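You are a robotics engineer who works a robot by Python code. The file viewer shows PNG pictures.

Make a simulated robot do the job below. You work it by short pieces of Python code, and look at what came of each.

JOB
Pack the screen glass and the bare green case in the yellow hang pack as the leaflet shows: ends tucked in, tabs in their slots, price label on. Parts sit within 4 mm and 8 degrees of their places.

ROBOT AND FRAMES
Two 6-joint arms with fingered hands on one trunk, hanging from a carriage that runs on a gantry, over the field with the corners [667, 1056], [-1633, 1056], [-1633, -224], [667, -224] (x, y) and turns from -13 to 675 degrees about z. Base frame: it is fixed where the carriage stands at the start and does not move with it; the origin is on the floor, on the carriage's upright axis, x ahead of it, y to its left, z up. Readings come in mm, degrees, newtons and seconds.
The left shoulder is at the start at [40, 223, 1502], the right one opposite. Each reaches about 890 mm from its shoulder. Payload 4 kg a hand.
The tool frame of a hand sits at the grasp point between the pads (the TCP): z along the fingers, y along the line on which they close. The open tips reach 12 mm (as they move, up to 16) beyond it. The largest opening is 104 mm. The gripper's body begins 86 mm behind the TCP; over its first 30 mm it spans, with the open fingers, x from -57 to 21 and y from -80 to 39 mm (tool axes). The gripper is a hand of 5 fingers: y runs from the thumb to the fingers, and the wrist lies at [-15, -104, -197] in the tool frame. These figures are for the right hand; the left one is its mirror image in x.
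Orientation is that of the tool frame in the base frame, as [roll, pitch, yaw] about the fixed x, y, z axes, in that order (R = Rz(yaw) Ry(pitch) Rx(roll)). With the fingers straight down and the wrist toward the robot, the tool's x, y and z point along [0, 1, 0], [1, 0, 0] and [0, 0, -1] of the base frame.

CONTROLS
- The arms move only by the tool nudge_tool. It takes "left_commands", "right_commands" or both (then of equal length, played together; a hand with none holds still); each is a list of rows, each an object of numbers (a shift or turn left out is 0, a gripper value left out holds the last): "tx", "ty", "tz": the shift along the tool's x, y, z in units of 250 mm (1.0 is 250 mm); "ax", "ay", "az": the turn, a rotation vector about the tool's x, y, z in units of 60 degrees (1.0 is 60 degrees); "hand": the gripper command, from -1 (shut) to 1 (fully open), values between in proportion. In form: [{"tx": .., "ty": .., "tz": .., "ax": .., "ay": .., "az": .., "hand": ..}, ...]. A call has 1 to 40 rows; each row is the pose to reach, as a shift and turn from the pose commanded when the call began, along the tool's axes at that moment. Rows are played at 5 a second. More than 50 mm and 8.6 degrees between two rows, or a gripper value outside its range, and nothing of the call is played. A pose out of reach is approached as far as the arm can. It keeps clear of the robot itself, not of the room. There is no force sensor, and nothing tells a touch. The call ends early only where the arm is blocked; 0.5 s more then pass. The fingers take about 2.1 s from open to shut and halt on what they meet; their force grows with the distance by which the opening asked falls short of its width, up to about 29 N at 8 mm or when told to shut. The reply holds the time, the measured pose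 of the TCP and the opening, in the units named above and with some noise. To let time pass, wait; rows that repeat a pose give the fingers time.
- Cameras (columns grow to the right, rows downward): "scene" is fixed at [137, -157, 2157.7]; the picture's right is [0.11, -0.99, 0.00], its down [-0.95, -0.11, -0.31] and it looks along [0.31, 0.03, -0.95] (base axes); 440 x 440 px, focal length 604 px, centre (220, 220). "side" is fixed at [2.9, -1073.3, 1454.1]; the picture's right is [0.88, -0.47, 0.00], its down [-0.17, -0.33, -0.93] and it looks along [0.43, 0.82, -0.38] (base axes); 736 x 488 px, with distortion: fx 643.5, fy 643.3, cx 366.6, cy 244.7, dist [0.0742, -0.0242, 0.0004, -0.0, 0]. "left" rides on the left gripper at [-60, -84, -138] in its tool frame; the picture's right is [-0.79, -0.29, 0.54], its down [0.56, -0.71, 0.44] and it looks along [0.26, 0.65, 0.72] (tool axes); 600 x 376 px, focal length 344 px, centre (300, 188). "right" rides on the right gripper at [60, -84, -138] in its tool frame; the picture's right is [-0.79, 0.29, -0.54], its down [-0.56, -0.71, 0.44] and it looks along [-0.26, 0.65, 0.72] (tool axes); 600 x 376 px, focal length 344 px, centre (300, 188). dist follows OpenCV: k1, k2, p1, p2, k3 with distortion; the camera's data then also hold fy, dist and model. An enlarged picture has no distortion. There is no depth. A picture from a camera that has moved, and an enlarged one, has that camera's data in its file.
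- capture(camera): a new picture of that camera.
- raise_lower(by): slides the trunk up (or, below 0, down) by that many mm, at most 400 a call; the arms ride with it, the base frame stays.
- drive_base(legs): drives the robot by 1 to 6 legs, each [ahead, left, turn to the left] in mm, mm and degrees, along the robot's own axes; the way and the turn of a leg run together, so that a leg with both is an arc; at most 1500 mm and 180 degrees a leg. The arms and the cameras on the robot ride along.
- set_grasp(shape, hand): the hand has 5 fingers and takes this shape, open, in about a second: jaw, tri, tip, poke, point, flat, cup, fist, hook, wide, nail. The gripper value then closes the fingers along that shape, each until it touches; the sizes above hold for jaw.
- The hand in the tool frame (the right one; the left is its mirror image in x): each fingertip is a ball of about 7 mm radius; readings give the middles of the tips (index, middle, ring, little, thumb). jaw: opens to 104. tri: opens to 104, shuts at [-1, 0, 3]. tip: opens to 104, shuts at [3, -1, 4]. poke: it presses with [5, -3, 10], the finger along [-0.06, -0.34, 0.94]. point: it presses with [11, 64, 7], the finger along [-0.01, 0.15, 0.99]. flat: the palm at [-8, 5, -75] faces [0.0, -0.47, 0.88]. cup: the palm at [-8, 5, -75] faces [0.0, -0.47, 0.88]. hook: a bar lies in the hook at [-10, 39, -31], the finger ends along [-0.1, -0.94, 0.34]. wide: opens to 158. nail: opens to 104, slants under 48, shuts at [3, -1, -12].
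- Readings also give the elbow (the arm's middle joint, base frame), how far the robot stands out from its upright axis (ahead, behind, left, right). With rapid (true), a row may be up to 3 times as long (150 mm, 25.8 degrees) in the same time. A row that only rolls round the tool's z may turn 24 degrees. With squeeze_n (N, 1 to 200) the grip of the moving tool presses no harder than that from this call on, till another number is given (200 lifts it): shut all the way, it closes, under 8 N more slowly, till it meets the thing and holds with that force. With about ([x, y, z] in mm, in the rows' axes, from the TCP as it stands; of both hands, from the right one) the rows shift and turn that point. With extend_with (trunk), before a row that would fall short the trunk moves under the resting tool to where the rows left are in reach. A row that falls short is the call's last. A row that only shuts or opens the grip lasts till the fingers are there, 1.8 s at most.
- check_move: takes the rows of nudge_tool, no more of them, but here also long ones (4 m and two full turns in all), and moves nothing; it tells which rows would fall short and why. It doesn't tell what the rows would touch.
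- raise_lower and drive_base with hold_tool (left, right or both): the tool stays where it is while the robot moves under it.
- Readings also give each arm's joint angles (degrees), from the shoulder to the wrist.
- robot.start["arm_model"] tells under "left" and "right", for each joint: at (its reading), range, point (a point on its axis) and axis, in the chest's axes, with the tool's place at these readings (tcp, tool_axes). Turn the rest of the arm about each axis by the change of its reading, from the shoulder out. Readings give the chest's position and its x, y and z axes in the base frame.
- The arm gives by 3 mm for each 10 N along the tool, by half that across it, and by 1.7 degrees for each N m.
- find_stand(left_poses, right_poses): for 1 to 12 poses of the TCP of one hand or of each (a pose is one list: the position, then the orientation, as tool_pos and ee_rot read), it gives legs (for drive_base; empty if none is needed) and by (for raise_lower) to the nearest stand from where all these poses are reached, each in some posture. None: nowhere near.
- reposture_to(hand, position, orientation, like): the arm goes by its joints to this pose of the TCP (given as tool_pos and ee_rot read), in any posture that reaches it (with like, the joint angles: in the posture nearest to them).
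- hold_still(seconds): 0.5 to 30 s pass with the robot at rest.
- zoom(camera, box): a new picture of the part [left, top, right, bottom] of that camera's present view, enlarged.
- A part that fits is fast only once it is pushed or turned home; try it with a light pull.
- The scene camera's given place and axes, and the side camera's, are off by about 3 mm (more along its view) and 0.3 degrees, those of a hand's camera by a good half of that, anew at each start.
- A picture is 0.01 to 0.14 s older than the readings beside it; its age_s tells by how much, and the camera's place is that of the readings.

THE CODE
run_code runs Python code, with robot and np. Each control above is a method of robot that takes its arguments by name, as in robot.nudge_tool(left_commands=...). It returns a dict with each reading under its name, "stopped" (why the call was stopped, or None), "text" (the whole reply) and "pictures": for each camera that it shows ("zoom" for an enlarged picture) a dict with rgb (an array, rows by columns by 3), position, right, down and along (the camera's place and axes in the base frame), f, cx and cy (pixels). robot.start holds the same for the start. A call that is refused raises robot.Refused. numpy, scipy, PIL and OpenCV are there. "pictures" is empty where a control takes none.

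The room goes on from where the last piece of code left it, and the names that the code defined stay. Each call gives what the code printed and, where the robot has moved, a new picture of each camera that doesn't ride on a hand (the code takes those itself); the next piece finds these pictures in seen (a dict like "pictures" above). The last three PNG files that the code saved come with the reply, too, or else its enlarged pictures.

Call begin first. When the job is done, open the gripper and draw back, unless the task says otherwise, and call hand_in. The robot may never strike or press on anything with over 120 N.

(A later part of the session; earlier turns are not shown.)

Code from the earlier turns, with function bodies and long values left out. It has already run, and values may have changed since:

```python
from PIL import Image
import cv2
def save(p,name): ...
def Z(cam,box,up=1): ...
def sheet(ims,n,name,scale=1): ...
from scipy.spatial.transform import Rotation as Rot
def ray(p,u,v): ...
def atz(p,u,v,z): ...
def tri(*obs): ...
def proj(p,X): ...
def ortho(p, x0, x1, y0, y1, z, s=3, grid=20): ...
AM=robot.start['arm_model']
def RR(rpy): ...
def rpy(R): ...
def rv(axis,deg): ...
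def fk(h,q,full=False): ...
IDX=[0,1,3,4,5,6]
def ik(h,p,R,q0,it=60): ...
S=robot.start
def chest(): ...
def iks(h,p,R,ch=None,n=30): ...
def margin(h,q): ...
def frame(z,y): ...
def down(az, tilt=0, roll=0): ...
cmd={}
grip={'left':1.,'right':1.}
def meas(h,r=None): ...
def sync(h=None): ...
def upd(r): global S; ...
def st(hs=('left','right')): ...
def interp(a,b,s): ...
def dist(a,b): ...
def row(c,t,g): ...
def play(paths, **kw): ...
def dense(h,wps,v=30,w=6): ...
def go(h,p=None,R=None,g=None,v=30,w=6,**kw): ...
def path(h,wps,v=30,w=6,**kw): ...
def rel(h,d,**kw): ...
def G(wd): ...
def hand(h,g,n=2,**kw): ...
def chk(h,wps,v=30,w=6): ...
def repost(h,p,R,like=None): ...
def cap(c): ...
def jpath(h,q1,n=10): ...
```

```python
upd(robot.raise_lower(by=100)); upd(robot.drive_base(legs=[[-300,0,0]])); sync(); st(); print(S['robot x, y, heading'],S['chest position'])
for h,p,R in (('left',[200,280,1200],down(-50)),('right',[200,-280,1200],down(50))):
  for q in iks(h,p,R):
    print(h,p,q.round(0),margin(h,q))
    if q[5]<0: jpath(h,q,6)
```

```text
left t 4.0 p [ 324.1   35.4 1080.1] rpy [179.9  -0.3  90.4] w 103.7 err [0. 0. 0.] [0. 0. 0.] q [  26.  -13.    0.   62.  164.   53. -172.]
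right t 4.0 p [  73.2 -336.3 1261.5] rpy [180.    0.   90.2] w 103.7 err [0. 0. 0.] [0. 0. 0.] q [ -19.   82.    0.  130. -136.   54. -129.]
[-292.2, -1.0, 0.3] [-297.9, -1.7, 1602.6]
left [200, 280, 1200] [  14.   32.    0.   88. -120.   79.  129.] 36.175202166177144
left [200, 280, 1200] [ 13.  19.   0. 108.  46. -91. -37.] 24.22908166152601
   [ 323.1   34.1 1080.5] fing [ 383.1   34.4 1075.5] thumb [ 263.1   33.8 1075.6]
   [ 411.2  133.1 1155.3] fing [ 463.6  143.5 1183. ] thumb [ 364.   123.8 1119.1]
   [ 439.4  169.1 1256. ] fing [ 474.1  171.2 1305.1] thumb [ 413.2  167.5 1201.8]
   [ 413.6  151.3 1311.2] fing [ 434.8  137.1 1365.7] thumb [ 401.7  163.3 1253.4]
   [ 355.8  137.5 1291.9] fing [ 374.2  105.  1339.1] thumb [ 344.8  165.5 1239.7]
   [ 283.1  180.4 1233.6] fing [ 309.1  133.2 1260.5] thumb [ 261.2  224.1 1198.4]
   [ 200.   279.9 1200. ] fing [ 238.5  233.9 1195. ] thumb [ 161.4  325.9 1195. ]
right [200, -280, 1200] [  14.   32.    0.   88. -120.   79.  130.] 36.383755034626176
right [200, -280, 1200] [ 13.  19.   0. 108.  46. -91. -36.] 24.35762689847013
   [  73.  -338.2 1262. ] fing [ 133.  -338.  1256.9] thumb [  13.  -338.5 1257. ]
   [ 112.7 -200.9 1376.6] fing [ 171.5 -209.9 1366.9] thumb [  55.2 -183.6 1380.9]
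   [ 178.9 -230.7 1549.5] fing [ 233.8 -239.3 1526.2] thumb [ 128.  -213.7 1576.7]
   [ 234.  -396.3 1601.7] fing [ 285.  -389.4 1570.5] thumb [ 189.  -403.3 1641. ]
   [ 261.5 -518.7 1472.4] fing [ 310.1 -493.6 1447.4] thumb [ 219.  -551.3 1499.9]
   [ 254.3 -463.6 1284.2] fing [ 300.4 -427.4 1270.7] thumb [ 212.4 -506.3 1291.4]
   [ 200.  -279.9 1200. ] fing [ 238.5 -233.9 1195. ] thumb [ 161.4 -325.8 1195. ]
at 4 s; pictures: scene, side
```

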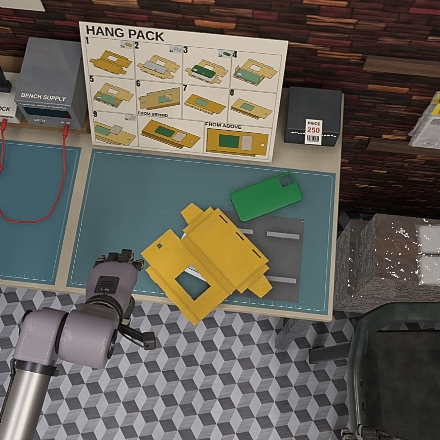

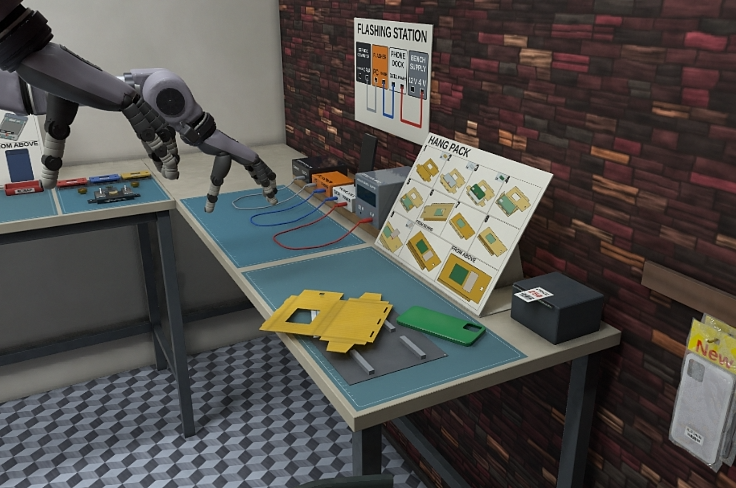

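```python
z0=Z('scene',[60,90,350,345]); 
save(ortho(z0,290,780,-390,250,865,s=2,grid=50),'a.png')
ims=[Z('scene',[x-h,y-h,x+h,y+h])['rgb'] for x,y,h in [(115,128,28),(170,133,36)]]
sheet(ims,2,'b.png',1.4)
ref_scene=Z('scene',[0,0,440,440]); ref_side=cap('side')
for h,s in (('left',1),('right',-1)):
    try:
        r=repost(h,[200,280*s,1200],down(-50*s),like=[13,19,0,108,46,-91,-37])
    except robot.Refused as e: print(h,e)
st()
```

```text
left t 13.0 p [ 199.6  280.  1199.6] rpy [179.6   0.   39.9] w 103.8 err [-0.4  0.  -0.4] [-0.3 -0.3 -0.1] q [ 13.  19.   0. 108.  46. -90. -37.]
right t 13.0 p [ 199.5 -280.1 1199.8] rpy [179.8   0.2 140. ] w 103.8 err [-0.5 -0.1 -0.2] [ 0.  -0.3  0. ] q [ 12.  20.   0. 108.  46. -90. -36.]
at 13 s; pictures: scene, side, a.png, b.png
```

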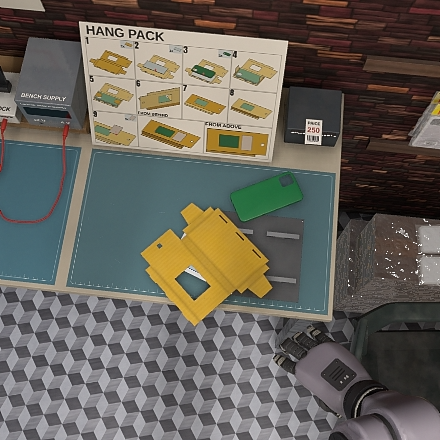

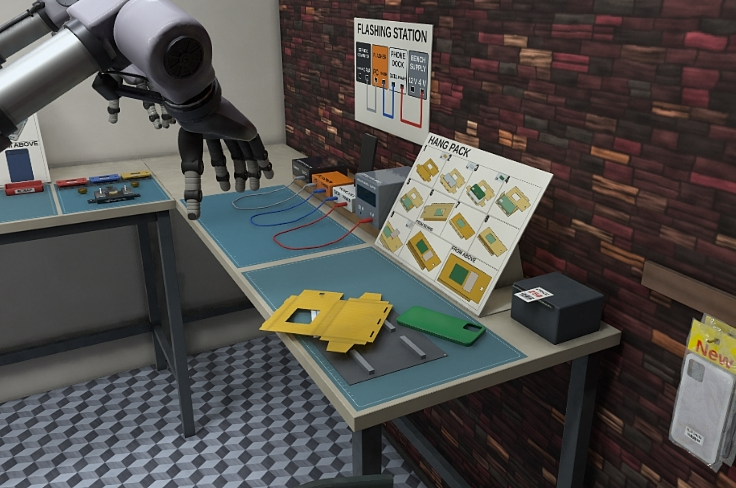

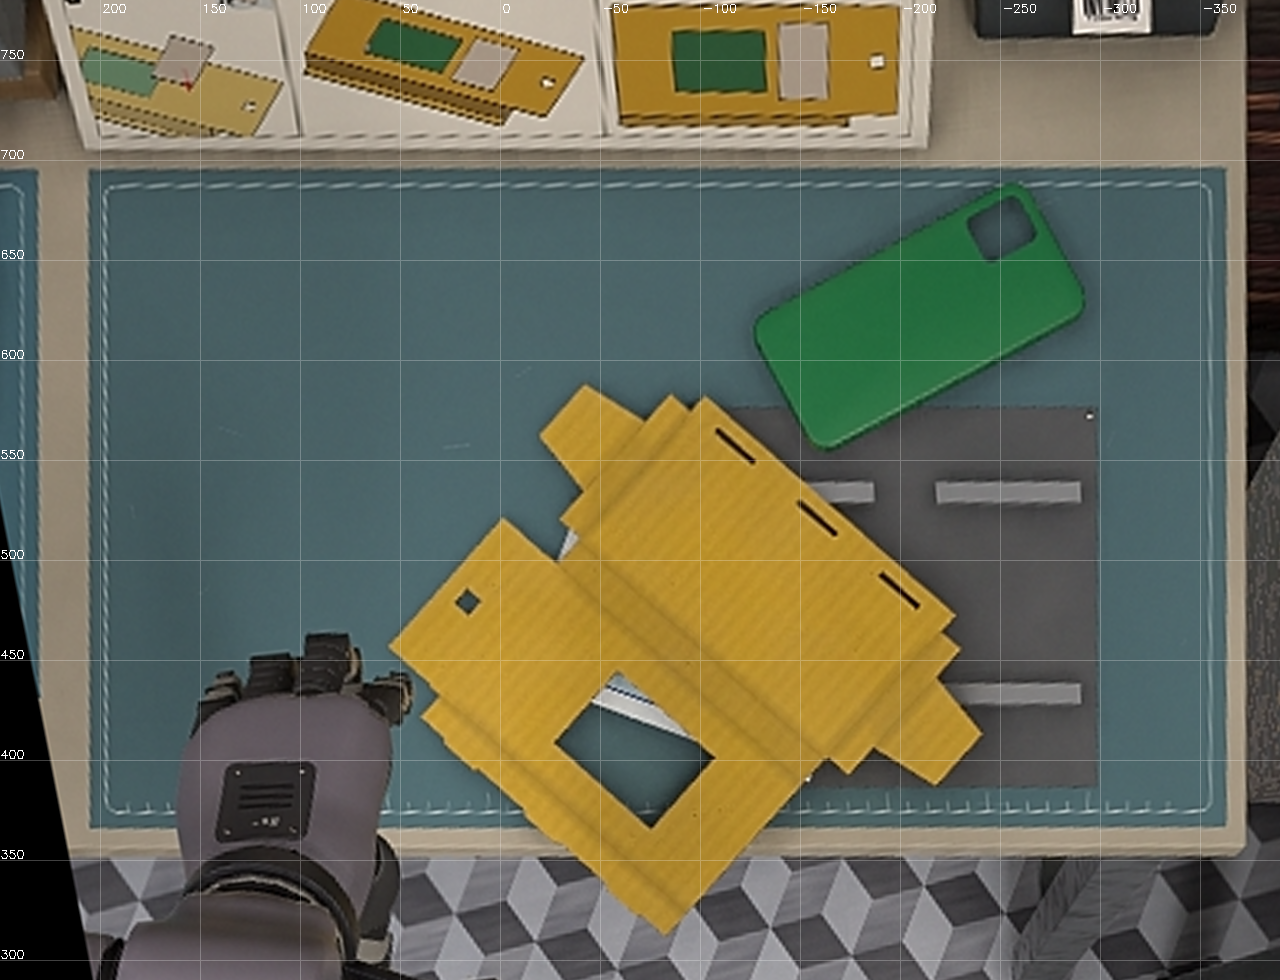

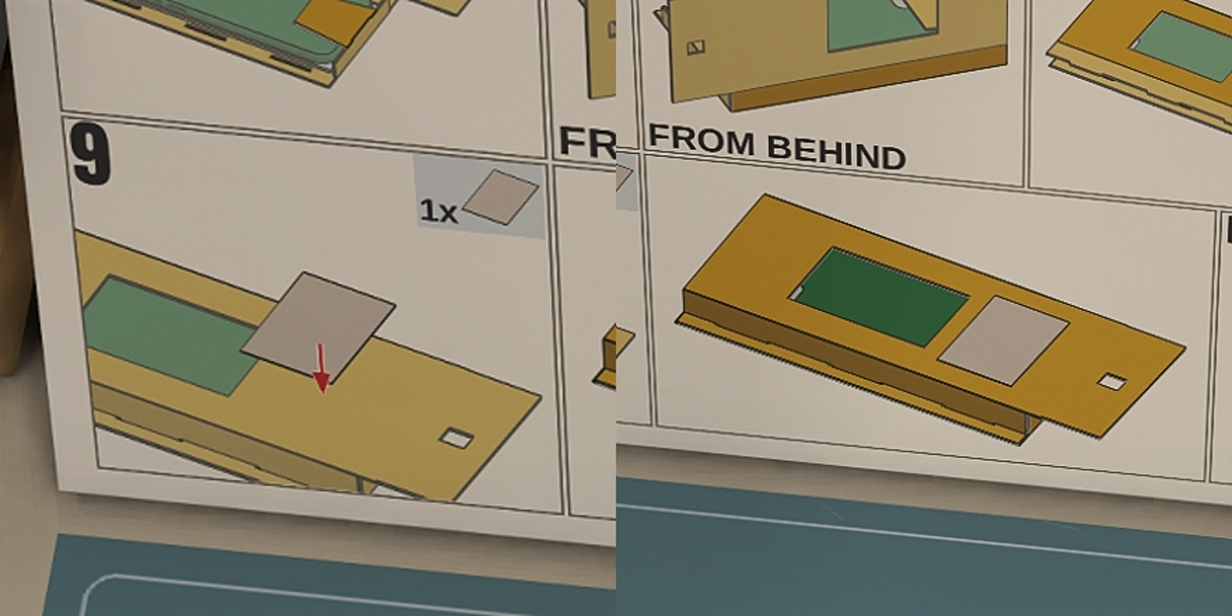

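```python
def zat(cam,X,half_mm,p=None):
    p=p or (robot.start['pictures'][cam] if cam in('scene','side') else cap(cam))
    u,v=proj(p,X)[0]; d=(np.array(X)-p['position'])@p['along']; H,W=p['rgb'].shape[:2]
    hh=half_mm*p['f']/d; hw=hh*W/H
    hh=min(hh,H/2);hw=min(hw,W/2)
    u=np.clip(u,hw,W-hw);v=np.clip(v,hh,H-hh)
    return Z(cam,[int(round(u-hw)),int(round(v-hh)),int(round(u+hw)),int(round(v+hh))])
def tips(h):
    p,R=meas(h); return np.array(S[h+'_fingertips'])@R.T+p
def shape(h,s):
    upd(robot.set_grasp(shape=s,hand=h)); grip[h]=1
if chk('right',[([220,-280,1200],down(0))]): go('right',[220,-280,1200],down(0))
ims=[]
for s,g in (('nail',G(45)),('nail',-1),('tip',G(30)),('tip',-1),('jaw',-1),('poke',None)):
    if S['right_shape']!=s: shape('right',s)
    if g is not None: hand('right',g,3)
    print(s,g,S['right_grip_width'],S['right_fingertips'])
    ims.append(zat('side',cmd['right'][0]+[0,0,35],60)['rgb'][:,100:-100])
sheet(ims,3,'a.png')
```

```text
ok margin 25.2 end q [ 10.   2.   0. 110.   2. -83.   1.]
nail -0.13461538461538458 43.3 [[9.0, 29.3, -12.2], [-9.8, -4.3, -47.0], [-26.2, -7.2, -54.3], [-42.1, -9.7, -62.0], [0.4, -30.8, -13.1]]
nail -1 0.1 [[6.0, -4.8, -16.9], [-9.6, -4.7, -50.9], [-26.3, -7.9, -58.4], [-42.6, -10.1, -65.2], [-2.7, 1.3, -17.6]]
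tip -0.42307692307692313 28.5 [[6.7, 21.2, 3.9], [-9.5, -4.2, -46.4], [-25.4, -6.6, -56.5], [-42.0, -9.9, -60.9], [-0.4, -22.6, 3.6]]
tip -1 0.0 [[4.1, -12.7, -4.7], [-10.7, -2.3, -50.5], [-25.7, -5.9, -60.5], [-42.4, -9.8, -65.7], [-3.8, 9.3, -3.4]]
jaw -1 0.0 [[6.1, 4.9, 4.6], [-10.2, 1.9, 2.7], [-26.0, 3.7, 0.2], [-44.3, 4.8, -12.1], [-0.7, -1.0, 0.5]]
poke None 0.0 [[5.2, -8.6, 0.1], [-10.0, -2.4, -44.9], [-25.9, -6.8, -51.3], [-42.2, -10.3, -57.1], [15.2, 1.9, -35.1]]
at 33 s; pictures: scene, side, a.png
```

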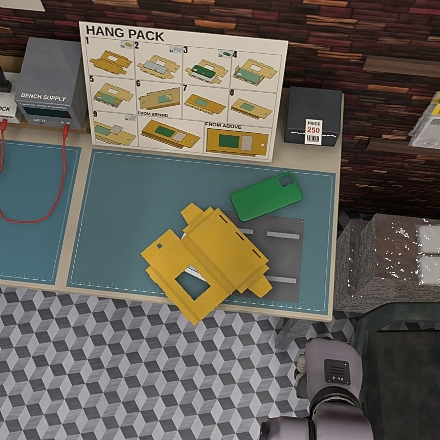

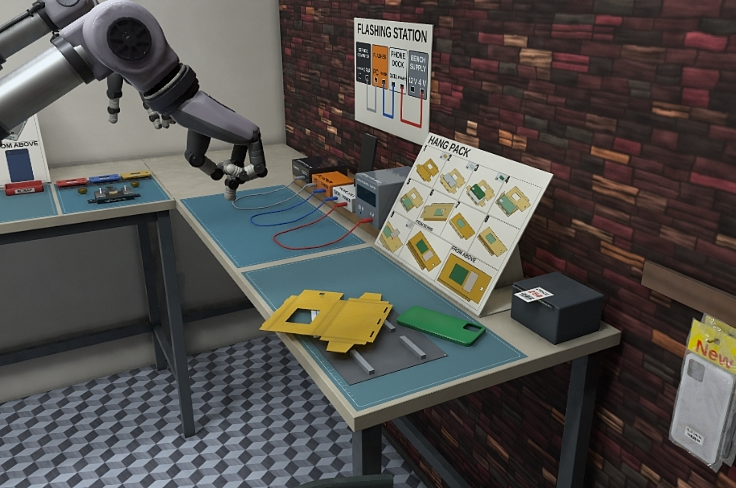

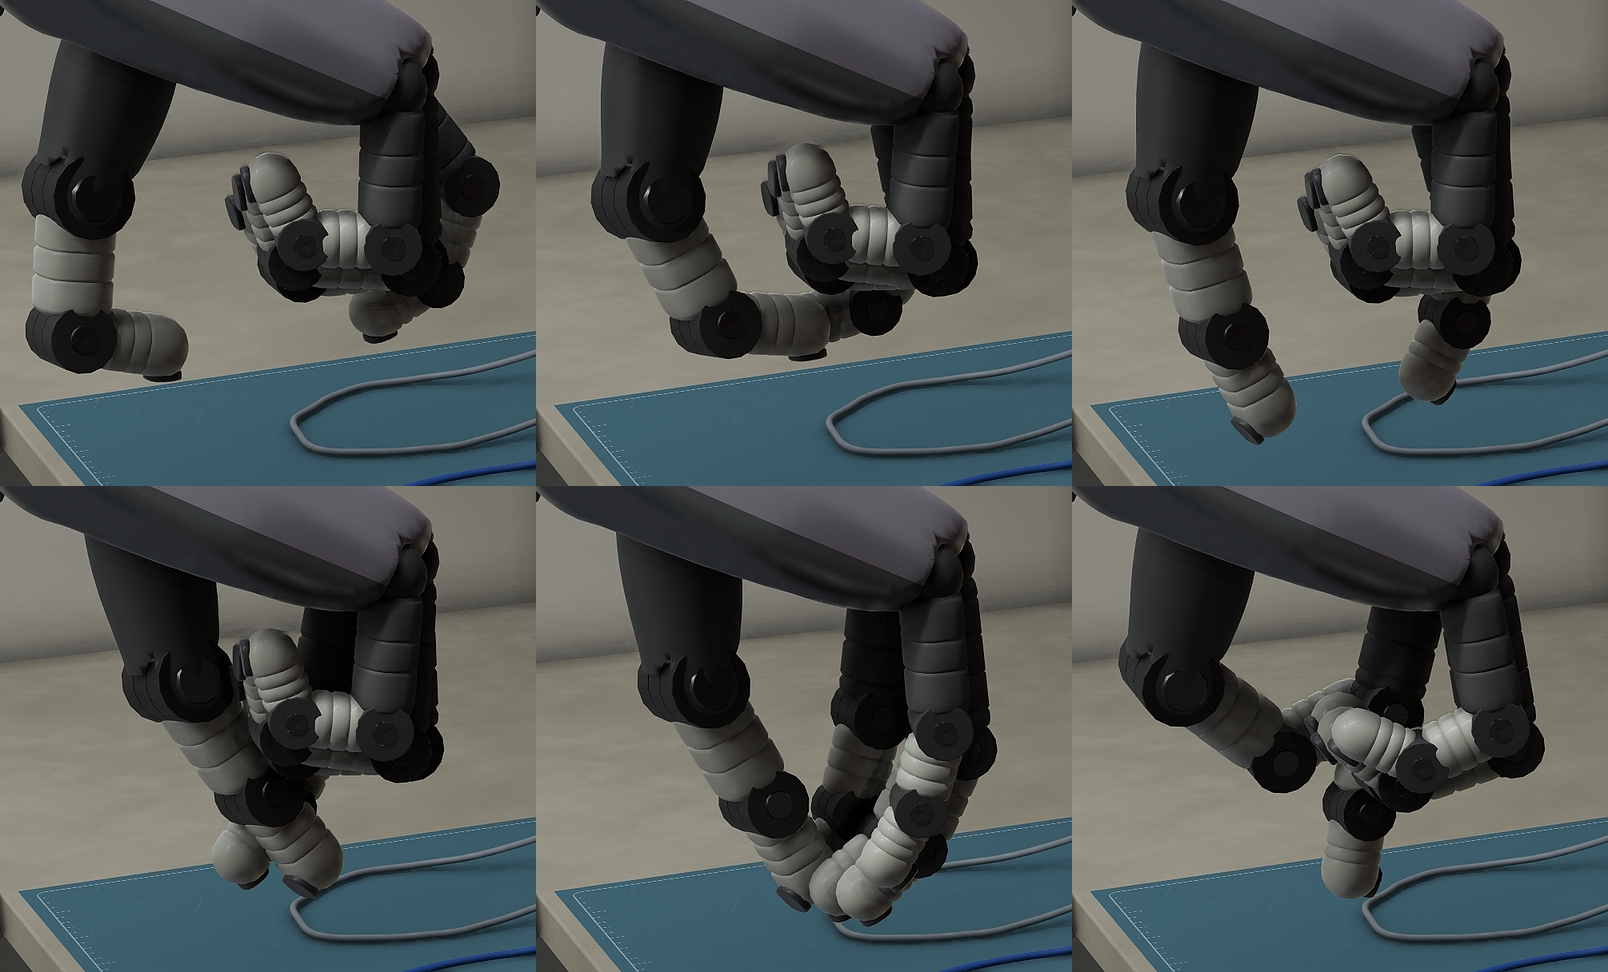

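```python
shape('left','poke')
go('right',[200,-280,1200],down(50))
upd(robot.drive_base(legs=[[230,0,0]])); upd(robot.raise_lower(by=-100)); sync(); st(); print(S['robot x, y, heading'],S['chest position'])
CAL=[]
def meanpose(h,n=3):
    ps=[];qs=[]
    for i in range(n):
        r=upd(robot.hold_still(seconds=.5)); p,R=meas(h); ps.append(p); qs.append(R)
    return np.mean(ps,0),Rot.from_matrix(qs).mean().as_matrix()
for wp in ([[450,-250,1080],down(30)],[[480,-150,1050],down(60)],[[450,-200,1020],down(90)],[[520,-250,1020],down(20,0,-20)]):
    print(wp[0]); chk('right',[wp])
r=robot.capture(camera='right'); print(r.keys()); print(r['text'])
p=r['pictures']['right']; pm,Rm=meas('right')
print(Rm.T@(p['position']-pm), (Rm.T@np.stack([p['right'],p['down'],p['along']],1)).T*100)
sheet([cap('left')['rgb'],p['rgb']],2,'a.png')
```

```text
left t 40.4 p [ 423.3  279.1 1101.4] rpy [179.6  -0.2  39.8] w 0.0 err [0. 0. 0.] [0. 0. 0.] q [ 13.  19.   0. 108.  46. -90. -37.]
right t 40.4 p [ 422.7 -280.6 1101.1] rpy [180.    0.  139.9] w 0.0 err [0. 0. 0.] [0. 0. 0.] q [ 12.  20.   0. 108.  46. -90. -36.]
[-73.6, 1.0, 0.3] [-75.6, -1.0, 1502.8]
[450, -250, 1080]
ok margin 25.7 end q [ 13.   6.   0. 105.  23. -84. -25.]
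[480, -150, 1050]
ok margin 18.8 end q [ 23.  -4.   0.  87.  27. -89. -54.]
[450, -200, 1020]
ok margin 13.7 end q [  27.    4.    0.   76.   42. -101.  -83.]
[520, -250, 1020]
ok margin 16.1 end q [ 17.  -7.   0.  82. -11. -58. -25.]
dict_keys(['stopped', 'text', 'taken', 'pictures'])
taken
[  60.4  -83.3 -138.6] [[-78.9  28.8 -54.2]
 [-55.8 -70.5  43.7]
 [-25.7  64.8  71.7]]
at 40 s; pictures: scene, side, a.png
```

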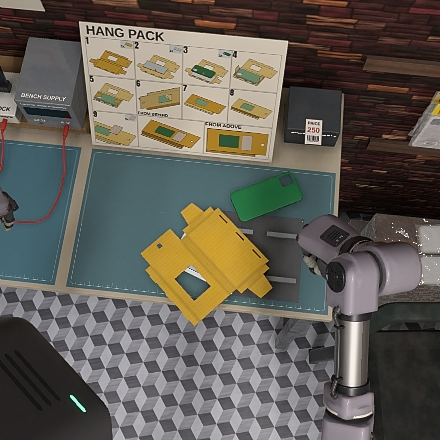

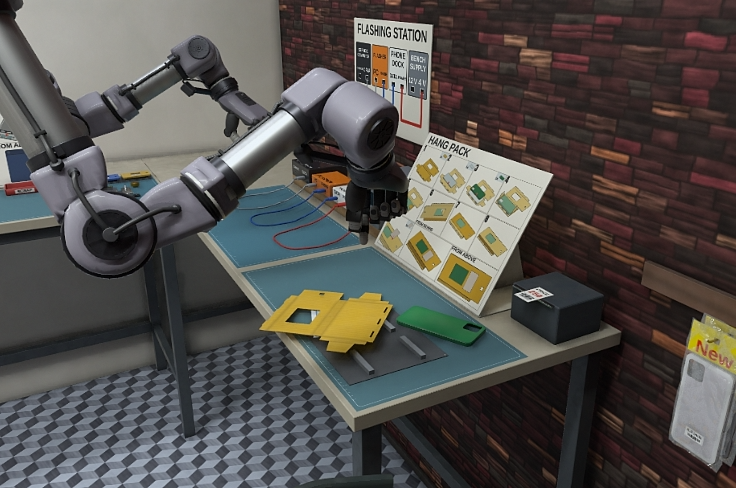

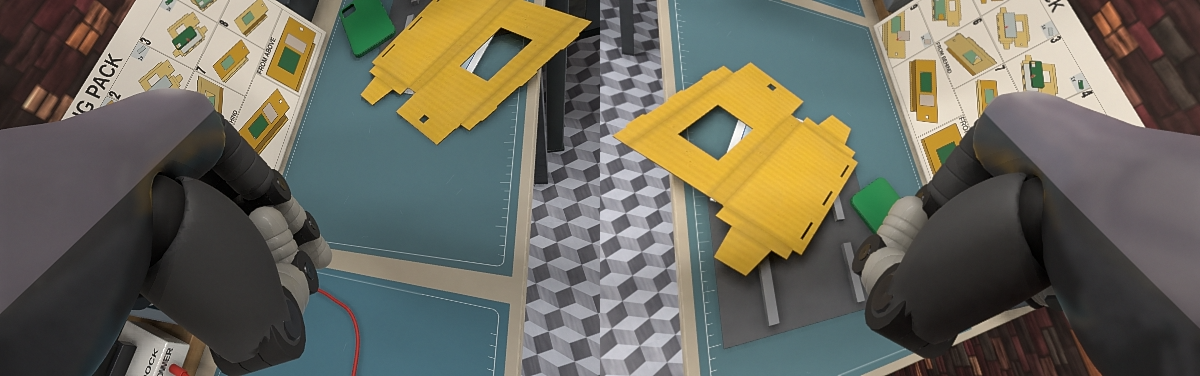

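```python
PC=np.array([455,-90,875.])
def shot(cam,X=None,half=150):
    p=zat(cam,PC if X is None else X,half); p['cam']=cam; return p
CAL=[shot('right',half=120),shot('left',half=120)]
for wp in ([[450,-250,1080],down(10)],[[520,-150,1050],down(60)],[[520,-200,1020],down(85)],[[480,-230,1020],down(10,0,-20)]):
    if chk('right',[wp]): go('right',*wp); upd(robot.hold_still(seconds=.6)); CAL.append(shot('right',half=120))
go('right',[420,-330,1100],down(30))
for wp in ([[450,120,1080],down(-10)],[[520,40,1050],down(-60)],[[520,80,1020],down(-85)],[[480,60,1020],down(-10,0,20)]):
    if chk('left',[wp]): go('left',*wp); upd(robot.hold_still(seconds=.6)); CAL.append(shot('left',half=120))
go('left',[420,250,1100],down(-40))
for c in ([455,-90],[400,-40],[520,-140],[430,-170],[520,-30]):
    CAL.append(shot('scene',[*c,875],90))
CAL.append(shot('side',half=110))
sheet([p['rgb'] for p in CAL[:10]],4,'a.png',0.6) if False else sheet([p['rgb'] for p in CAL[:10]],5,'a.png',0.5)
def orthoF(p,O,F,u0,u1,v0,v1,s=3,grid=10,w=0):
    H=int((v1-v0)*s);W=int((u1-u0)*s)
    U,V=np.meshgrid(u0+(np.arange(W)+.5)/s,v1-(np.arange(H)+.5)/s)
    X=O+U.reshape(-1,1)*F[:,0]+V.reshape(-1,1)*F[:,1]+w*F[:,2]
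    uv=proj(p,X)-.5
    im=cv2.remap(p['rgb'],uv[:,0].reshape(H,W).astype(np.float32),uv[:,1].reshape(H,W).astype(np.float32),cv2.INTER_CUBIC)
    if grid:
        ov=im.copy()
        for v in np.arange(np.ceil(v0/grid)*grid,v1,grid):
            r=int((v1-v)*s);cv2.line(ov,(0,r),(W,r),(255,255,255),1)
        for u in np.arange(np.ceil(u0/grid)*grid,u1,grid):
            c=int((u-u0)*s);cv2.line(ov,(c,0),(c,H),(255,255,255),1)
        im=cv2.addWeighted(im,.8,ov,.2,0)
        for v in np.arange(np.ceil(v0/grid)*grid,v1,grid): cv2.putText(im,str(int(v)),(0,int((v1-v)*s)-2),0,.35,(255,255,255),1)
        for u in np.arange(np.ceil(u0/grid)*grid,u1,grid): cv2.putText(im,str(int(u)),(int((u-u0)*s)+2,10),0,.35,(255,255,255),1)
    return im
A=np.array([576.4,-101.9,872.6]);B=np.array([464.8,-225.5,884]);n=np.array([.02,.0743,1]);n/=np.linalg.norm(n)
u=(A-B)/np.linalg.norm(A-B);u-=n*(u@n);F0=np.stack([u,np.cross(n,u),n],1);O0=(A+B)/2
save(orthoF(CAL[3],O0,F0,-140,140,-15,210,s=4),'b.png')
```

```text
ok margin 22.5 end q [ 11.  -1.   0. 106.   6. -80.  -9.]
ok margin 19.4 end q [ 31.  -4.   0.  75.  28. -85. -56.]
ok margin 21.2 end q [ 42.   3.   0.  52.  39. -91. -85.]
ok margin 9.7 end q [ 11. -13.   0.  87. -25. -59. -14.]
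t: 50.4
left_tool_pos: [422.3, 279.1, 1099.4]
left_ee_rot: [179.7, 0.0, 39.8]
left_grip_width: 0.0
left_shape: poke
left_fingertips: [[-4.5, -0.4, 2.9], [10.6, -3.8, -46.9], [26.3, -7.9, -55.8], [42.6, -9.7, -61.4], [-6.0, -3.2, -40.2]]
left_joint angles: [12.6, 19.2, 0.0, 107.9, 46.4, -90.4, -36.9]
left_elbow: [64.5, 333.4, 1191.8]
right_tool_pos: [482.5, -225.4, 1017.9]
right_ee_rot: [-178.7, 17.9, 107.7]
right_grip_width: 0.0
right_shape: poke
right_fingertips: [[3.8, -12.5, -2.7], [-9.6, -3.9, -46.9], [-26.9, -7.0, -55.2], [-41.8, -9.8, -62.0], [15.0, -0.3, -34.7]]
right_joint angles: [11.
ik fails at 6 [ 450.  120. 1080.] [ 11.  -23.    0.  101.1 -16.8 -75.2 -14.5]
ok margin 6.2 end q [ 32. -17.   0.  70.  15. -80. -53.]
t: 54.9
left_tool_pos: [510.9, 58.0, 1052.4]
left_ee_rot: [179.9, 0.1, 30.7]
left_grip_width: 0.0
left_shape: poke
left_fingertips: [[-4.5, -0.4, 2.9], [10.6, -3.8, -46.9], [26.3, -7.9, -55.8], [42.6, -9.7, -61.4], [-6.0, -3.2, -40.2]]
left_joint angles: [29.4, -15.5, 0.0, 74.7, 16.0, -82.5, -53.1]
left_elbow: [153.4, 133.1, 1226.7]
left hand out of reach, approached as far as the arm can: row 9 (row 9: the arm would meet the robot's body; short by 20.0 mm and 1.0 degrees)
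right_tool_pos: [420.3, -329.8, 1098.7]
right_ee_rot: [-179.9, 0.2, 119.8]
right_grip_width: 0.0
right_shape: poke
right_f
ok margin 9.2 end q [ 41.  -9.   0.  52.  30. -86. -80.]
ik fails at 7 [ 495.4   67.7 1020. ] [ 18.2 -23.    0.   79.4 -12.6 -64.5 -40.6]
Traceback (most recent call last):
  File "code13", line 15, in <module>
    sheet([p['rgb'] for p in CAL[:10]],4,'a.png',0.6) if False else sheet([p['rgb'] for p in CAL[:10]],5,'a.png',0.5)
                                                                    ~~~~~^^^^^^^^^^^^^^^^^^^^^^^^^^^^^^^^^^^^^^^^^^^^
  File "code2", line 6, in sheet
    rows=[np.hstack(ims[i:i+n]) for i in range(0,len(ims),n)]
          ~~~~~~~~~^^^^^^^^^^^^
ValueError: all the input array dimensions except for the concatenation axis must match exactly, but along dimension 0, the array at index 0 has size 376 and the array at index 3 has size 440
at 60 s; pictures: scene, side, 097_zoom.png, 098_zoom.png, 099_zoom.png
```

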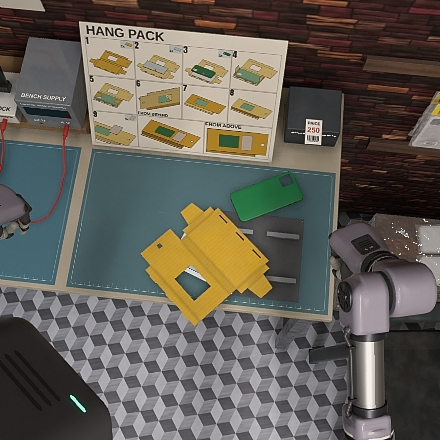

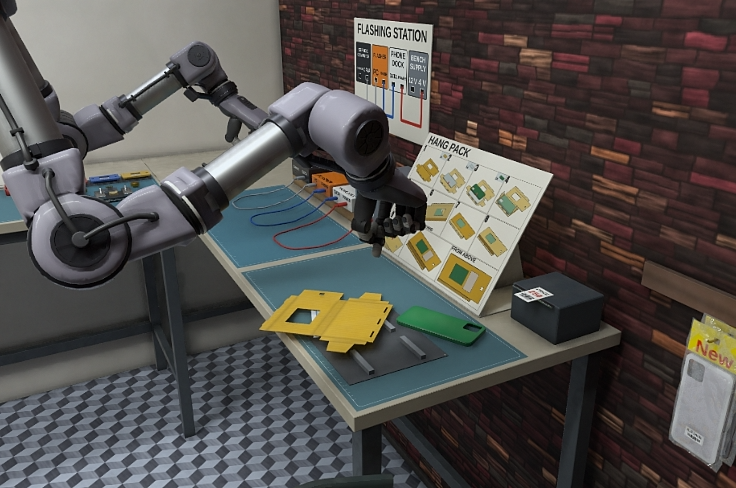

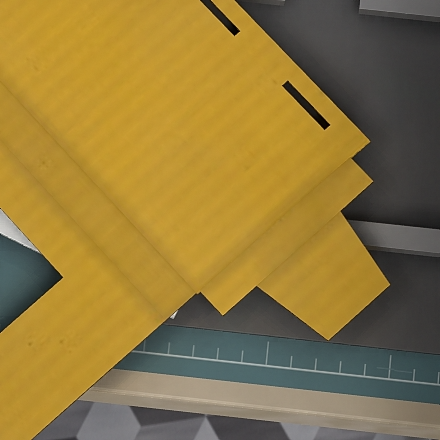

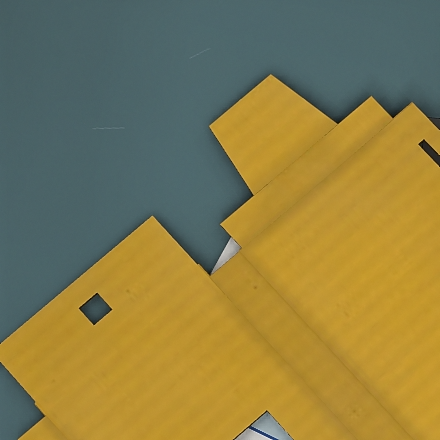

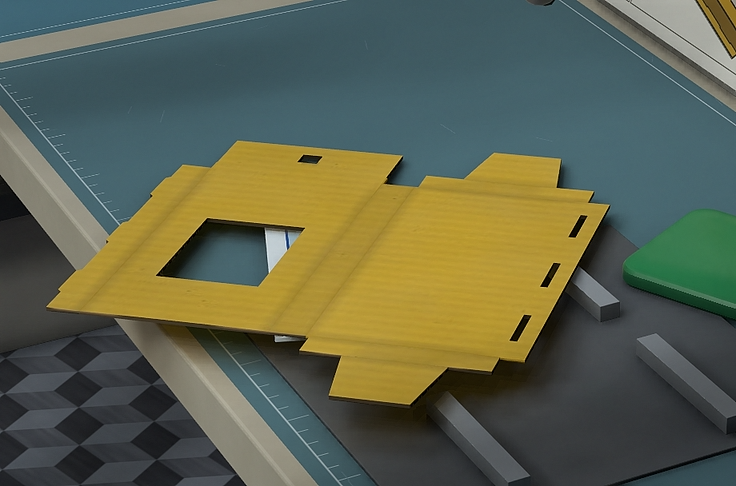

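```python
def play(paths,**kw):
    n=len(next(iter(paths.values()))); i=0
    while i<n:
        j=min(n,i+40)
        for h in paths:
            for k in range(i,j):
                if dist(cmd[h],paths[h][k])[1]>150: j=min(j,k);break
        a={h+'_commands':[row(cmd[h],t,t[2]) for t in paths[h][i:j]] for h in paths}
        r=upd(robot.nudge_tool(**a,**kw))
        extra=[l for l in r['text'].split('\n') if not any(l.startswith(k+':') for k in r.keys())]
        if extra and any(extra): print('NOTE',extra)
        if r['stopped'] or 'short by' in r['text']:
            for h in paths: sync(h)
            return False
        for h in paths:
            cmd[h]=paths[h][j-1][:2]
            for t in paths[h][i:j]:
                if t[2] is not None: grip[h]=t[2]
        i=j
    return True
def sheet(ims,n,name,scale=1):
    H=max(i.shape[0] for i in ims);W=max(i.shape[1] for i in ims)
    ims=[np.pad(i,((0,H-i.shape[0]),(0,W-i.shape[1]),(0,0))) for i in ims]
    while len(ims)%n: ims.append(np.zeros_like(ims[0]))
    a=np.vstack([np.hstack(ims[i:i+n]) for i in range(0,len(ims),n)])
    if scale!=1: a=cv2.resize(a,None,fx=scale,fy=scale,interpolation=cv2.INTER_CUBIC if scale>1 else cv2.INTER_AREA)
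    Image.fromarray(a).save(name)
def orthoF(p,O,F,u0,u1,v0,v1,s=3,grid=10,w=0):
    H=int((v1-v0)*s);W=int((u1-u0)*s)
    U,V=np.meshgrid(u0+(np.arange(W)+.5)/s,v1-(np.arange(H)+.5)/s)
    X=O+U.reshape(-1,1)*F[:,0]+V.reshape(-1,1)*F[:,1]+w*F[:,2]
    uv=proj(p,X)-.5
    im=cv2.remap(p['rgb'],uv[:,0].reshape(H,W).astype(np.float32),uv[:,1].reshape(H,W).astype(np.float32),cv2.INTER_CUBIC)
    if grid:
        ov=im.copy()
        for v in np.arange(np.ceil(v0/grid)*grid,v1,grid):
            r=int((v1-v)*s);cv2.line(ov,(0,r),(W,r),(255,255,255),1)
        for u in np.arange(np.ceil(u0/grid)*grid,u1,grid):
            c=int((u-u0)*s);cv2.line(ov,(c,0),(c,H),(255,255,255),1)
        im=cv2.addWeighted(im,.8,ov,.2,0)
        for v in np.arange(np.ceil(v0/grid)*grid,v1,grid): cv2.putText(im,str(int(v)),(0,int((v1-v)*s)-2),0,.35,(255,255,255),1)
        for u in np.arange(np.ceil(u0/grid)*grid,u1,grid): cv2.putText(im,str(int(u)),(int((u-u0)*s)+2,10),0,.35,(255,255,255),1)
    return im
A=np.array([576.4,-101.9,872.6]);B=np.array([464.8,-225.5,884]);n=np.array([.02,.0743,1]);n/=np.linalg.norm(n)
u=(A-B)/np.linalg.norm(A-B);u-=n*(u@n);F0=np.stack([u,np.cross(n,u),n],1);O0=(A+B)/2
sheet([p['rgb'] for p in CAL[:8]],4,'a.png',0.5)
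acc=0;cnt=0
for p in CAL[8:13]:
    o=orthoF(p,O0,F0,-140,140,-15,220,s=4,grid=0).astype(float); m=cv2.erode((o.sum(2)>0).astype(np.uint8),np.ones((9,9)))[...,None]; acc=acc+o*m; cnt=cnt+m
save((acc/np.maximum(cnt,1)).astype(np.uint8),'b.png'); print([p['cam'] for p in CAL])
```

```text
['right', 'left', 'right', 'right', 'right', 'right', 'left', 'left', 'scene', 'scene', 'scene', 'scene', 'scene', 'side']
at 60 s; pictures: a.png, b.png
```

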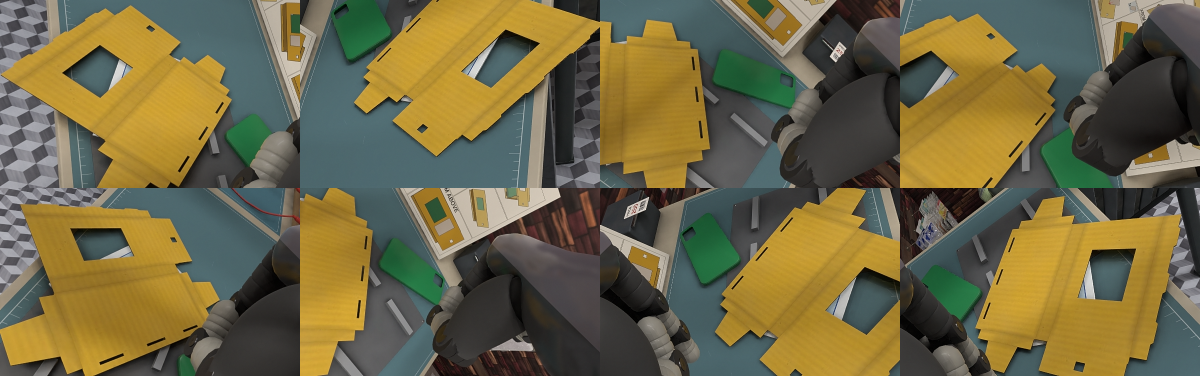

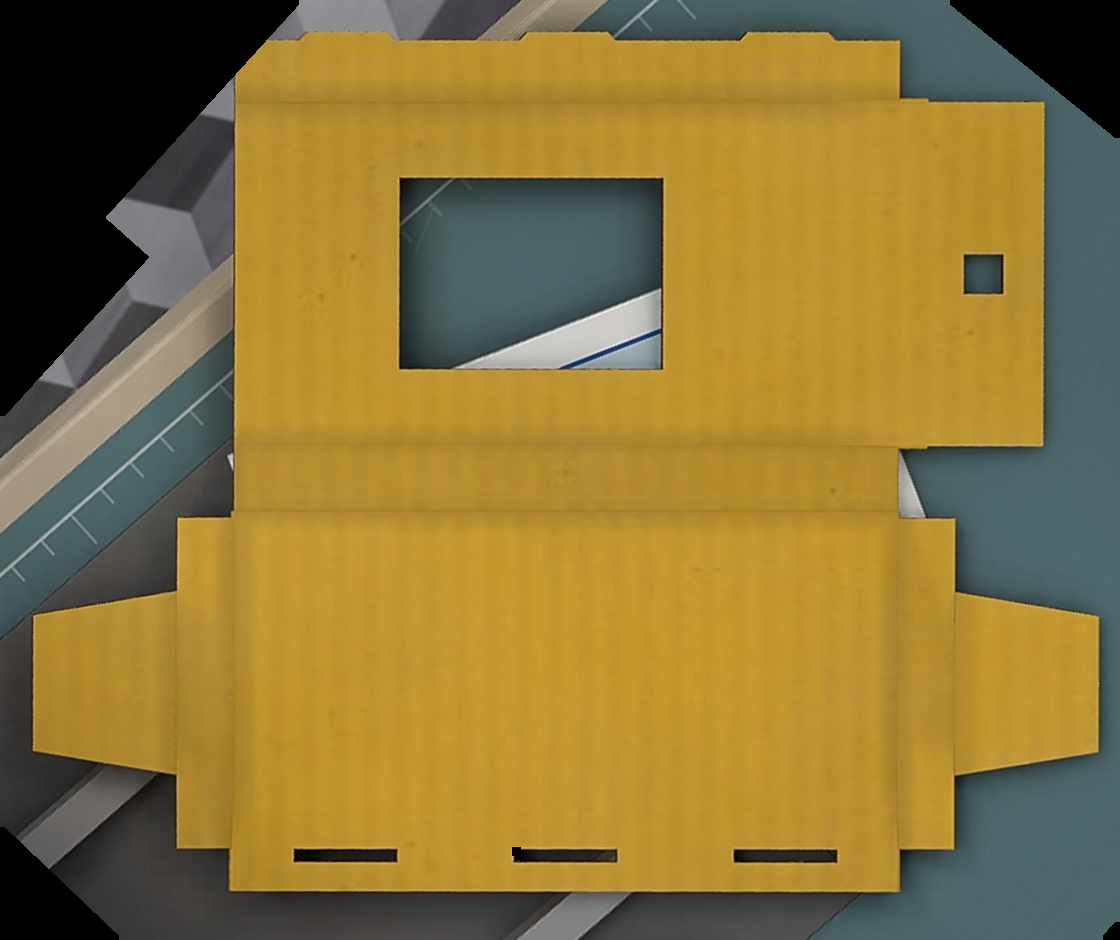

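```python
from scipy.optimize import least_squares
from scipy.ndimage import map_coordinates, gaussian_filter
# outline, counter-clockwise (material on the left)
def poly(P): return [(P[i],P[(i+1)%len(P)]) for i in range(len(P))]
SEG=dict(
 base=[((-83.6,-51.85),(83.6,-51.85)),((83.6,-51.85),(83.6,-41.4)),((-83.6,-41.4),(-83.6,-51.85))]+sum([poly([(c-12.9,-44.6),(c-12.9,-41.35),(c+12.9,-41.35),(c+12.9,-44.6)]) for c in(-55,0,55)],[]),
 wallP=[((83.6,-41.4),(97.3,-41.4)),((97.3,-41.4),(97.3,-22.9)),((97.3,22.9),(97.3,41.4)),((97.3,41.4),(83.6,41.4))],
 tongP=[((97.3,-22.9),(133.25,-17)),((133.25,-17),(133.25,17)),((133.25,17),(97.3,22.9))],
 spine=[((83.2,42.9),(83.2,59.4)),((-83,59.4),(-83,42.9))],
 lid=[((92,59.4),(119.9,59.4)),((119.9,59.4),(119.9,145.6)),((119.9,145.6),(92,145.6)),((-83,145.6),(-83,59.4))]+poly([(-41.1,78.65),(-41.1,126.4),(24.65,126.4),(24.65,78.65)])+poly([(99.9,97.4),(99.9,107.15),(109.65,107.15),(109.65,97.4)]),
 front=[((83.2,145.6),(83.2,160.65)),((83.2,160.65),(68,160.65)),((42,160.65),(13,160.65)),((-13,160.65),(-42,160.65)),((-68,160.65),(-83,160.65)),((-83,160.65),(-83,145.6))])
SEG['wallN']=[((-a[0],-a[1]),(-b[0],-b[1])) for a,b in SEG['wallP']]; SEG['tongN']=[((-a[0],-a[1]),(-b[0],-b[1])) for a,b in SEG['tongP']]
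def samples(segs,step=4,trim=1.5):
    P=[];N=[]
    for a,b in segs:
        a=np.array(a,float);b=np.array(b,float);L=np.linalg.norm(b-a)
        if L<5: continue
        t=(b-a)/L
        for s in np.linspace(trim,L-trim,max(2,int(L/step))): P.append([*(a+t*s),0]);N.append([t[1],-t[0],0])
    return np.array(P),np.array(N)
def yellow(rgb):
    a=rgb.astype(float); return (a[...,0]+a[...,1])/2-a[...,2]
def green(rgb):
    a=rgb.astype(float); return a[...,1]-(a[...,0]+a[...,2])/2
def find_edges(p,X,Nw,feat,rng=5,thr=25):
    # X: 3D points, Nw: outward in-plane normals; returns image points where feature drops
    f=gaussian_filter(feat(p['rgb']),.6); s=np.arange(-rng,rng+.01,.1); H,W=f.shape
    Q=X[:,None,:]+s[None,:,None]*Nw[:,None,:]
    uv=proj(p,Q.reshape(-1,3)).reshape(len(X),len(s),2)
    ok=(uv[...,0].min(1)>2)&(uv[...,0].max(1)<W-2)&(uv[...,1].min(1)>2)&(uv[...,1].max(1)<H-2)
    v=map_coordinates(f,[uv[...,1]-.5,uv[...,0]-.5],order=1,mode='nearest')
    mmpp=np.median(.1/np.maximum(np.linalg.norm(uv[:,1]-uv[:,0],axis=1),1e-6)); k=int(np.clip(round(mmpp/.1*1.2),2,15))
    g=v[:,:-2*k]-v[:,2*k:]; g=gaussian_filter(g,(0,k/2)); i=g.argmax(1); ok&=(g.max(1)>thr)&(i>0)&(i<g.shape[1]-1)
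    return ok,uv[np.arange(len(X)),i+k]
CORR={c:np.zeros(6) for c in('left','right','scene','side')}
def cor(p,c=None):
    c=CORR[p['cam']] if c is None else c
    M=np.stack([p['right'],p['down'],p['along']],1); M2=M@Rot.from_rotvec(np.radians(c[3:])).as_matrix()
    q=dict(p); q['position']=p['position']+M@c[:3]; q['right'],q['down'],q['along']=M2.T; return q
def rays(p,uv):
    d=np.outer((uv[:,0]-p['cx'])/p['f'],p['right'])+np.outer((uv[:,1]-p['cy'])/p['f'],p['down'])+p['along']; return d
def planeres(p,uv,O,F,P,N):
    d=rays(p,uv)@F; o=(p['position']-O)@F; t=(P[:,2]-o[2])/d[:,2]; Q=o+d*t[:,None]
    return ((Q-P)*N).sum(1)
PS,NS=samples(sum(SEG.values(),[]))
Oc=O0+F0@[1.1,49.1,0]; Fc=F0.copy(); cams=['left','right','scene','side']
x=np.zeros(6+24+1+6*len(CAL))
def unpack(x):
    O=Oc+x[:3];F=Fc@Rot.from_rotvec(np.radians(x[3:6])).as_matrix()
    return O,F,[cor(p,x[6+6*cams.index(p['cam']):][:6]+(x[31+6*i:][:6] if p['cam'] in('left','right') else 0)) for i,p in enumerate(CAL)]
for rng in (9,4,1.5,1.2):
    O,F,ps=unpack(x); sc=1+x[30]/100; obs=[find_edges(p,O+sc*PS@F.T,NS@F.T,yellow,rng) for p in ps]
    def res(x):
        O,F,ps=unpack(x); sc=1+x[30]/100
        r=[planeres(p,uv[ok],O,F,sc*PS[ok],NS[ok])/.4 for p,(ok,uv) in zip(ps,obs)]
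        r=np.concatenate(r); r=np.sign(r)*np.sqrt(2*np.log1p(r*r/2))*.5
        pri=np.r_[x[6:18]/np.tile([1.6]*3+[.17]*3,2),x[18:30]/np.tile([3,3,5]+[.3]*3,2),x[31:]/np.tile([.35]*3+[.12]*3,len(CAL))]
        return np.r_[r,pri]
    x=least_squares(res,x,max_nfev=25).x
O,F,ps=unpack(x); np.set_printoptions(precision=2)
print(O,rpy(F),x[30]); print(x[6:30].reshape(4,6))
for i,(p,(ok,uv)) in enumerate(zip(ps,obs)):
    r=planeres(p,uv[ok],O,F,(1+x[30]/100)*PS[ok],NS[ok]); print(p['cam'],ok.sum(),np.median(abs(r)).round(2),np.median(r).round(2),x[31+6*i:][:6])
```

```text
[ 483.   -129.69  876.51] [-1.98  4.04 47.75] -0.328528606726268
[[ 1.73 -1.69 -1.43  0.09  0.16 -0.05]
 [ 0.28  4.71 -4.51 -0.29 -0.01 -0.24]
 [ 1.97 -1.23  3.67 -0.14 -0.1   0.18]
 [-2.54 -1.26 -0.08 -0.05  0.2  -0.41]]
right 26 0.2 -0.19 [ 0.3   0.17  0.1  -0.11  0.31 -0.08]
left 5 0.16 0.07 [ 0.    0.05  0.03 -0.06 -0.02  0.03]
right 14 0.1 0.08 [-0.25 -0.03 -0.11  0.01 -0.2   0.04]
right 75 0.15 -0.03 [ 0.31  0.16 -0.04 -0.09  0.15 -0.09]
right 25 0.11 -0.01 [-0.06  0.05  0.02 -0.06 -0.04 -0.01]
right 15 0.25 0.25 [-0.29 -0.12 -0.19  0.1  -0.22  0.02]
left 5 0.42 0.03 [ 0.13 -0.01 -0.07  0.01  0.13 -0.01]
left 3 0.2 -0.2 [-0.05 -0.12 -0.04  0.1  -0.03 -0.05]
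scene 124 0.11 -0.02 [0. 0. 0. 0. 0. 0.]
scene 111 0.17 -0.03 [0. 0. 0. 0. 0. 0.]
scene 110 0.08 0.02 [0. 0. 0. 0. 0. 0.]
scene 116 0.13 -0.07 [0. 0. 0. 0. 0. 0.]
scene 100 0.11 0.03 [0. 0. 0. 0. 0. 0.]
side 264 0.13 -0.07 [0. 0. 0. 0. 0. 0.]
at 60 s; pictures: none, as the robot has not moved
```

```python
def find_edges(p,X,Nw,feat,rng=5,thr=25):
    f=gaussian_filter(feat(p['rgb']),.5); H,W=f.shape
    mmpp=np.median(1/np.maximum(np.linalg.norm(proj(p,X+Nw)-proj(p,X),axis=1),1e-6)); k=int(np.clip(round(mmpp/.1*1.0),2,15))
    s=np.arange(-rng-k*.1,rng+k*.1+.01,.1)
    Q=X[:,None,:]+s[None,:,None]*Nw[:,None,:]
    uv=proj(p,Q.reshape(-1,3)).reshape(len(X),len(s),2)
    ok=(uv[...,0].min(1)>2)&(uv[...,0].max(1)<W-2)&(uv[...,1].min(1)>2)&(uv[...,1].max(1)<H-2)&((X-p['position'])@p['along']>10)
    v=map_coordinates(f,[uv[...,1]-.5,uv[...,0]-.5],order=1,mode='nearest')
    g=v[:,:-2*k]-v[:,2*k:]; g=gaussian_filter(g,(0,k/2),mode='nearest'); i=g.argmax(1); ok&=(g.max(1)>thr)&(i>0)&(i<g.shape[1]-1)
    return ok,uv[np.arange(len(X)),i+k]
def calib(rngs):
  global x,obs
  for rng in rngs:
    O,F,ps=unpack(x); sc=1+x[30]/100; obs=[find_edges(p,O+sc*PS@F.T,NS@F.T,yellow,rng) for p in ps]
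    def res(x):
        O,F,ps=unpack(x); sc=1+x[30]/100
        r=[planeres(p,uv[ok],O,F,sc*PS[ok],NS[ok])/.4 for p,(ok,uv) in zip(ps,obs)]
        r=np.concatenate(r); r=np.sign(r)*np.sqrt(2*np.log1p(r*r/2))*.5
        pri=np.r_[x[6:18]/np.tile([1.6]*3+[.17]*3,2),x[18:30]/np.tile([3,3,5]+[.3]*3,2),x[31:]/np.tile([.35]*3+[.12]*3,len(CAL))]
        return np.r_[r,pri]
    x=least_squares(res,x,max_nfev=25).x
  O,F,ps=unpack(x)
  print(O,rpy(F),x[30]); print(x[6:30].reshape(4,6))
  for i,(p,(ok,uv)) in enumerate(zip(ps,obs)):
    r=planeres(p,uv[ok],O,F,(1+x[30]/100)*PS[ok],NS[ok]); print(p['cam'],ok.sum(),np.median(abs(r)).round(2),np.median(r).round(2),x[31+6*i:][:6])
x=np.zeros(6+24+1+6*len(CAL)); calib((9,4,2,1.5))
```

```text
[ 483.25 -121.54  876.8 ] [-1.72  3.88 47.94] -0.511873677107863
[[ 1.2   2.66 -1.51  0.03  0.27  0.03]
 [ 0.67  0.36 -0.26  0.04  0.1  -0.26]
 [ 0.45 -1.66  6.25 -0.11 -0.39  0.08]
 [-1.45 -0.07  7.27  0.15 -0.01 -0.33]]
right 286 0.18 0.09 [-0.21 -0.    0.26 -0.01 -0.04 -0.06]
left 78 0.22 -0.2 [-0.23  0.15  0.05 -0.08 -0.17 -0.  ]
right 164 0.15 0.05 [ 0.07  0.01  0.09  0.06 -0.02 -0.1 ]
right 197 0.14 0.07 [-0.1  -0.08 -0.11  0.03 -0.13  0.02]
right 287 0.19 0.09 [ 0.08  0.14 -0.42 -0.07  0.09 -0.04]
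right 131 0.11 0.11 [ 0.19 -0.05  0.18 -0.    0.15  0.06]
left 68 0.2 -0.09 [ 0.05  0.23 -0.14 -0.1   0.14  0.06]
left 84 0.16 -0.03 [ 0.24 -0.26  0.02  0.19  0.17 -0.04]
scene 125 0.11 -0.01 [0. 0. 0. 0. 0. 0.]
scene 114 0.18 -0.06 [0. 0. 0. 0. 0. 0.]
scene 110 0.08 0.02 [0. 0. 0. 0. 0. 0.]
scene 119 0.12 -0.08 [0. 0. 0. 0. 0. 0.]
scene 100 0.12 0.08 [0. 0. 0. 0. 0. 0.]
side 305 0.05 -0.05 [0. 0. 0. 0. 0. 0.]
at 60 s; pictures: none, as the robot has not moved
```

```python
def overlay(p,X,col=(255,0,0),im=None,r=1):
    im=p['rgb'].copy() if im is None else im
    for u,v in proj(p,X):
        if abs(u)<5000 and abs(v)<5000: cv2.circle(im,(int((u-.5)*16),int((v-.5)*16)),int(r*16),col,-1,cv2.LINE_AA,4)
    return im
O,F,ps=unpack(x)
sheet([overlay(ps[i],O+PS@F.T) for i in (1,6,7,4)],2,'a.png')
```

```text
at 60 s; pictures: a.png
```

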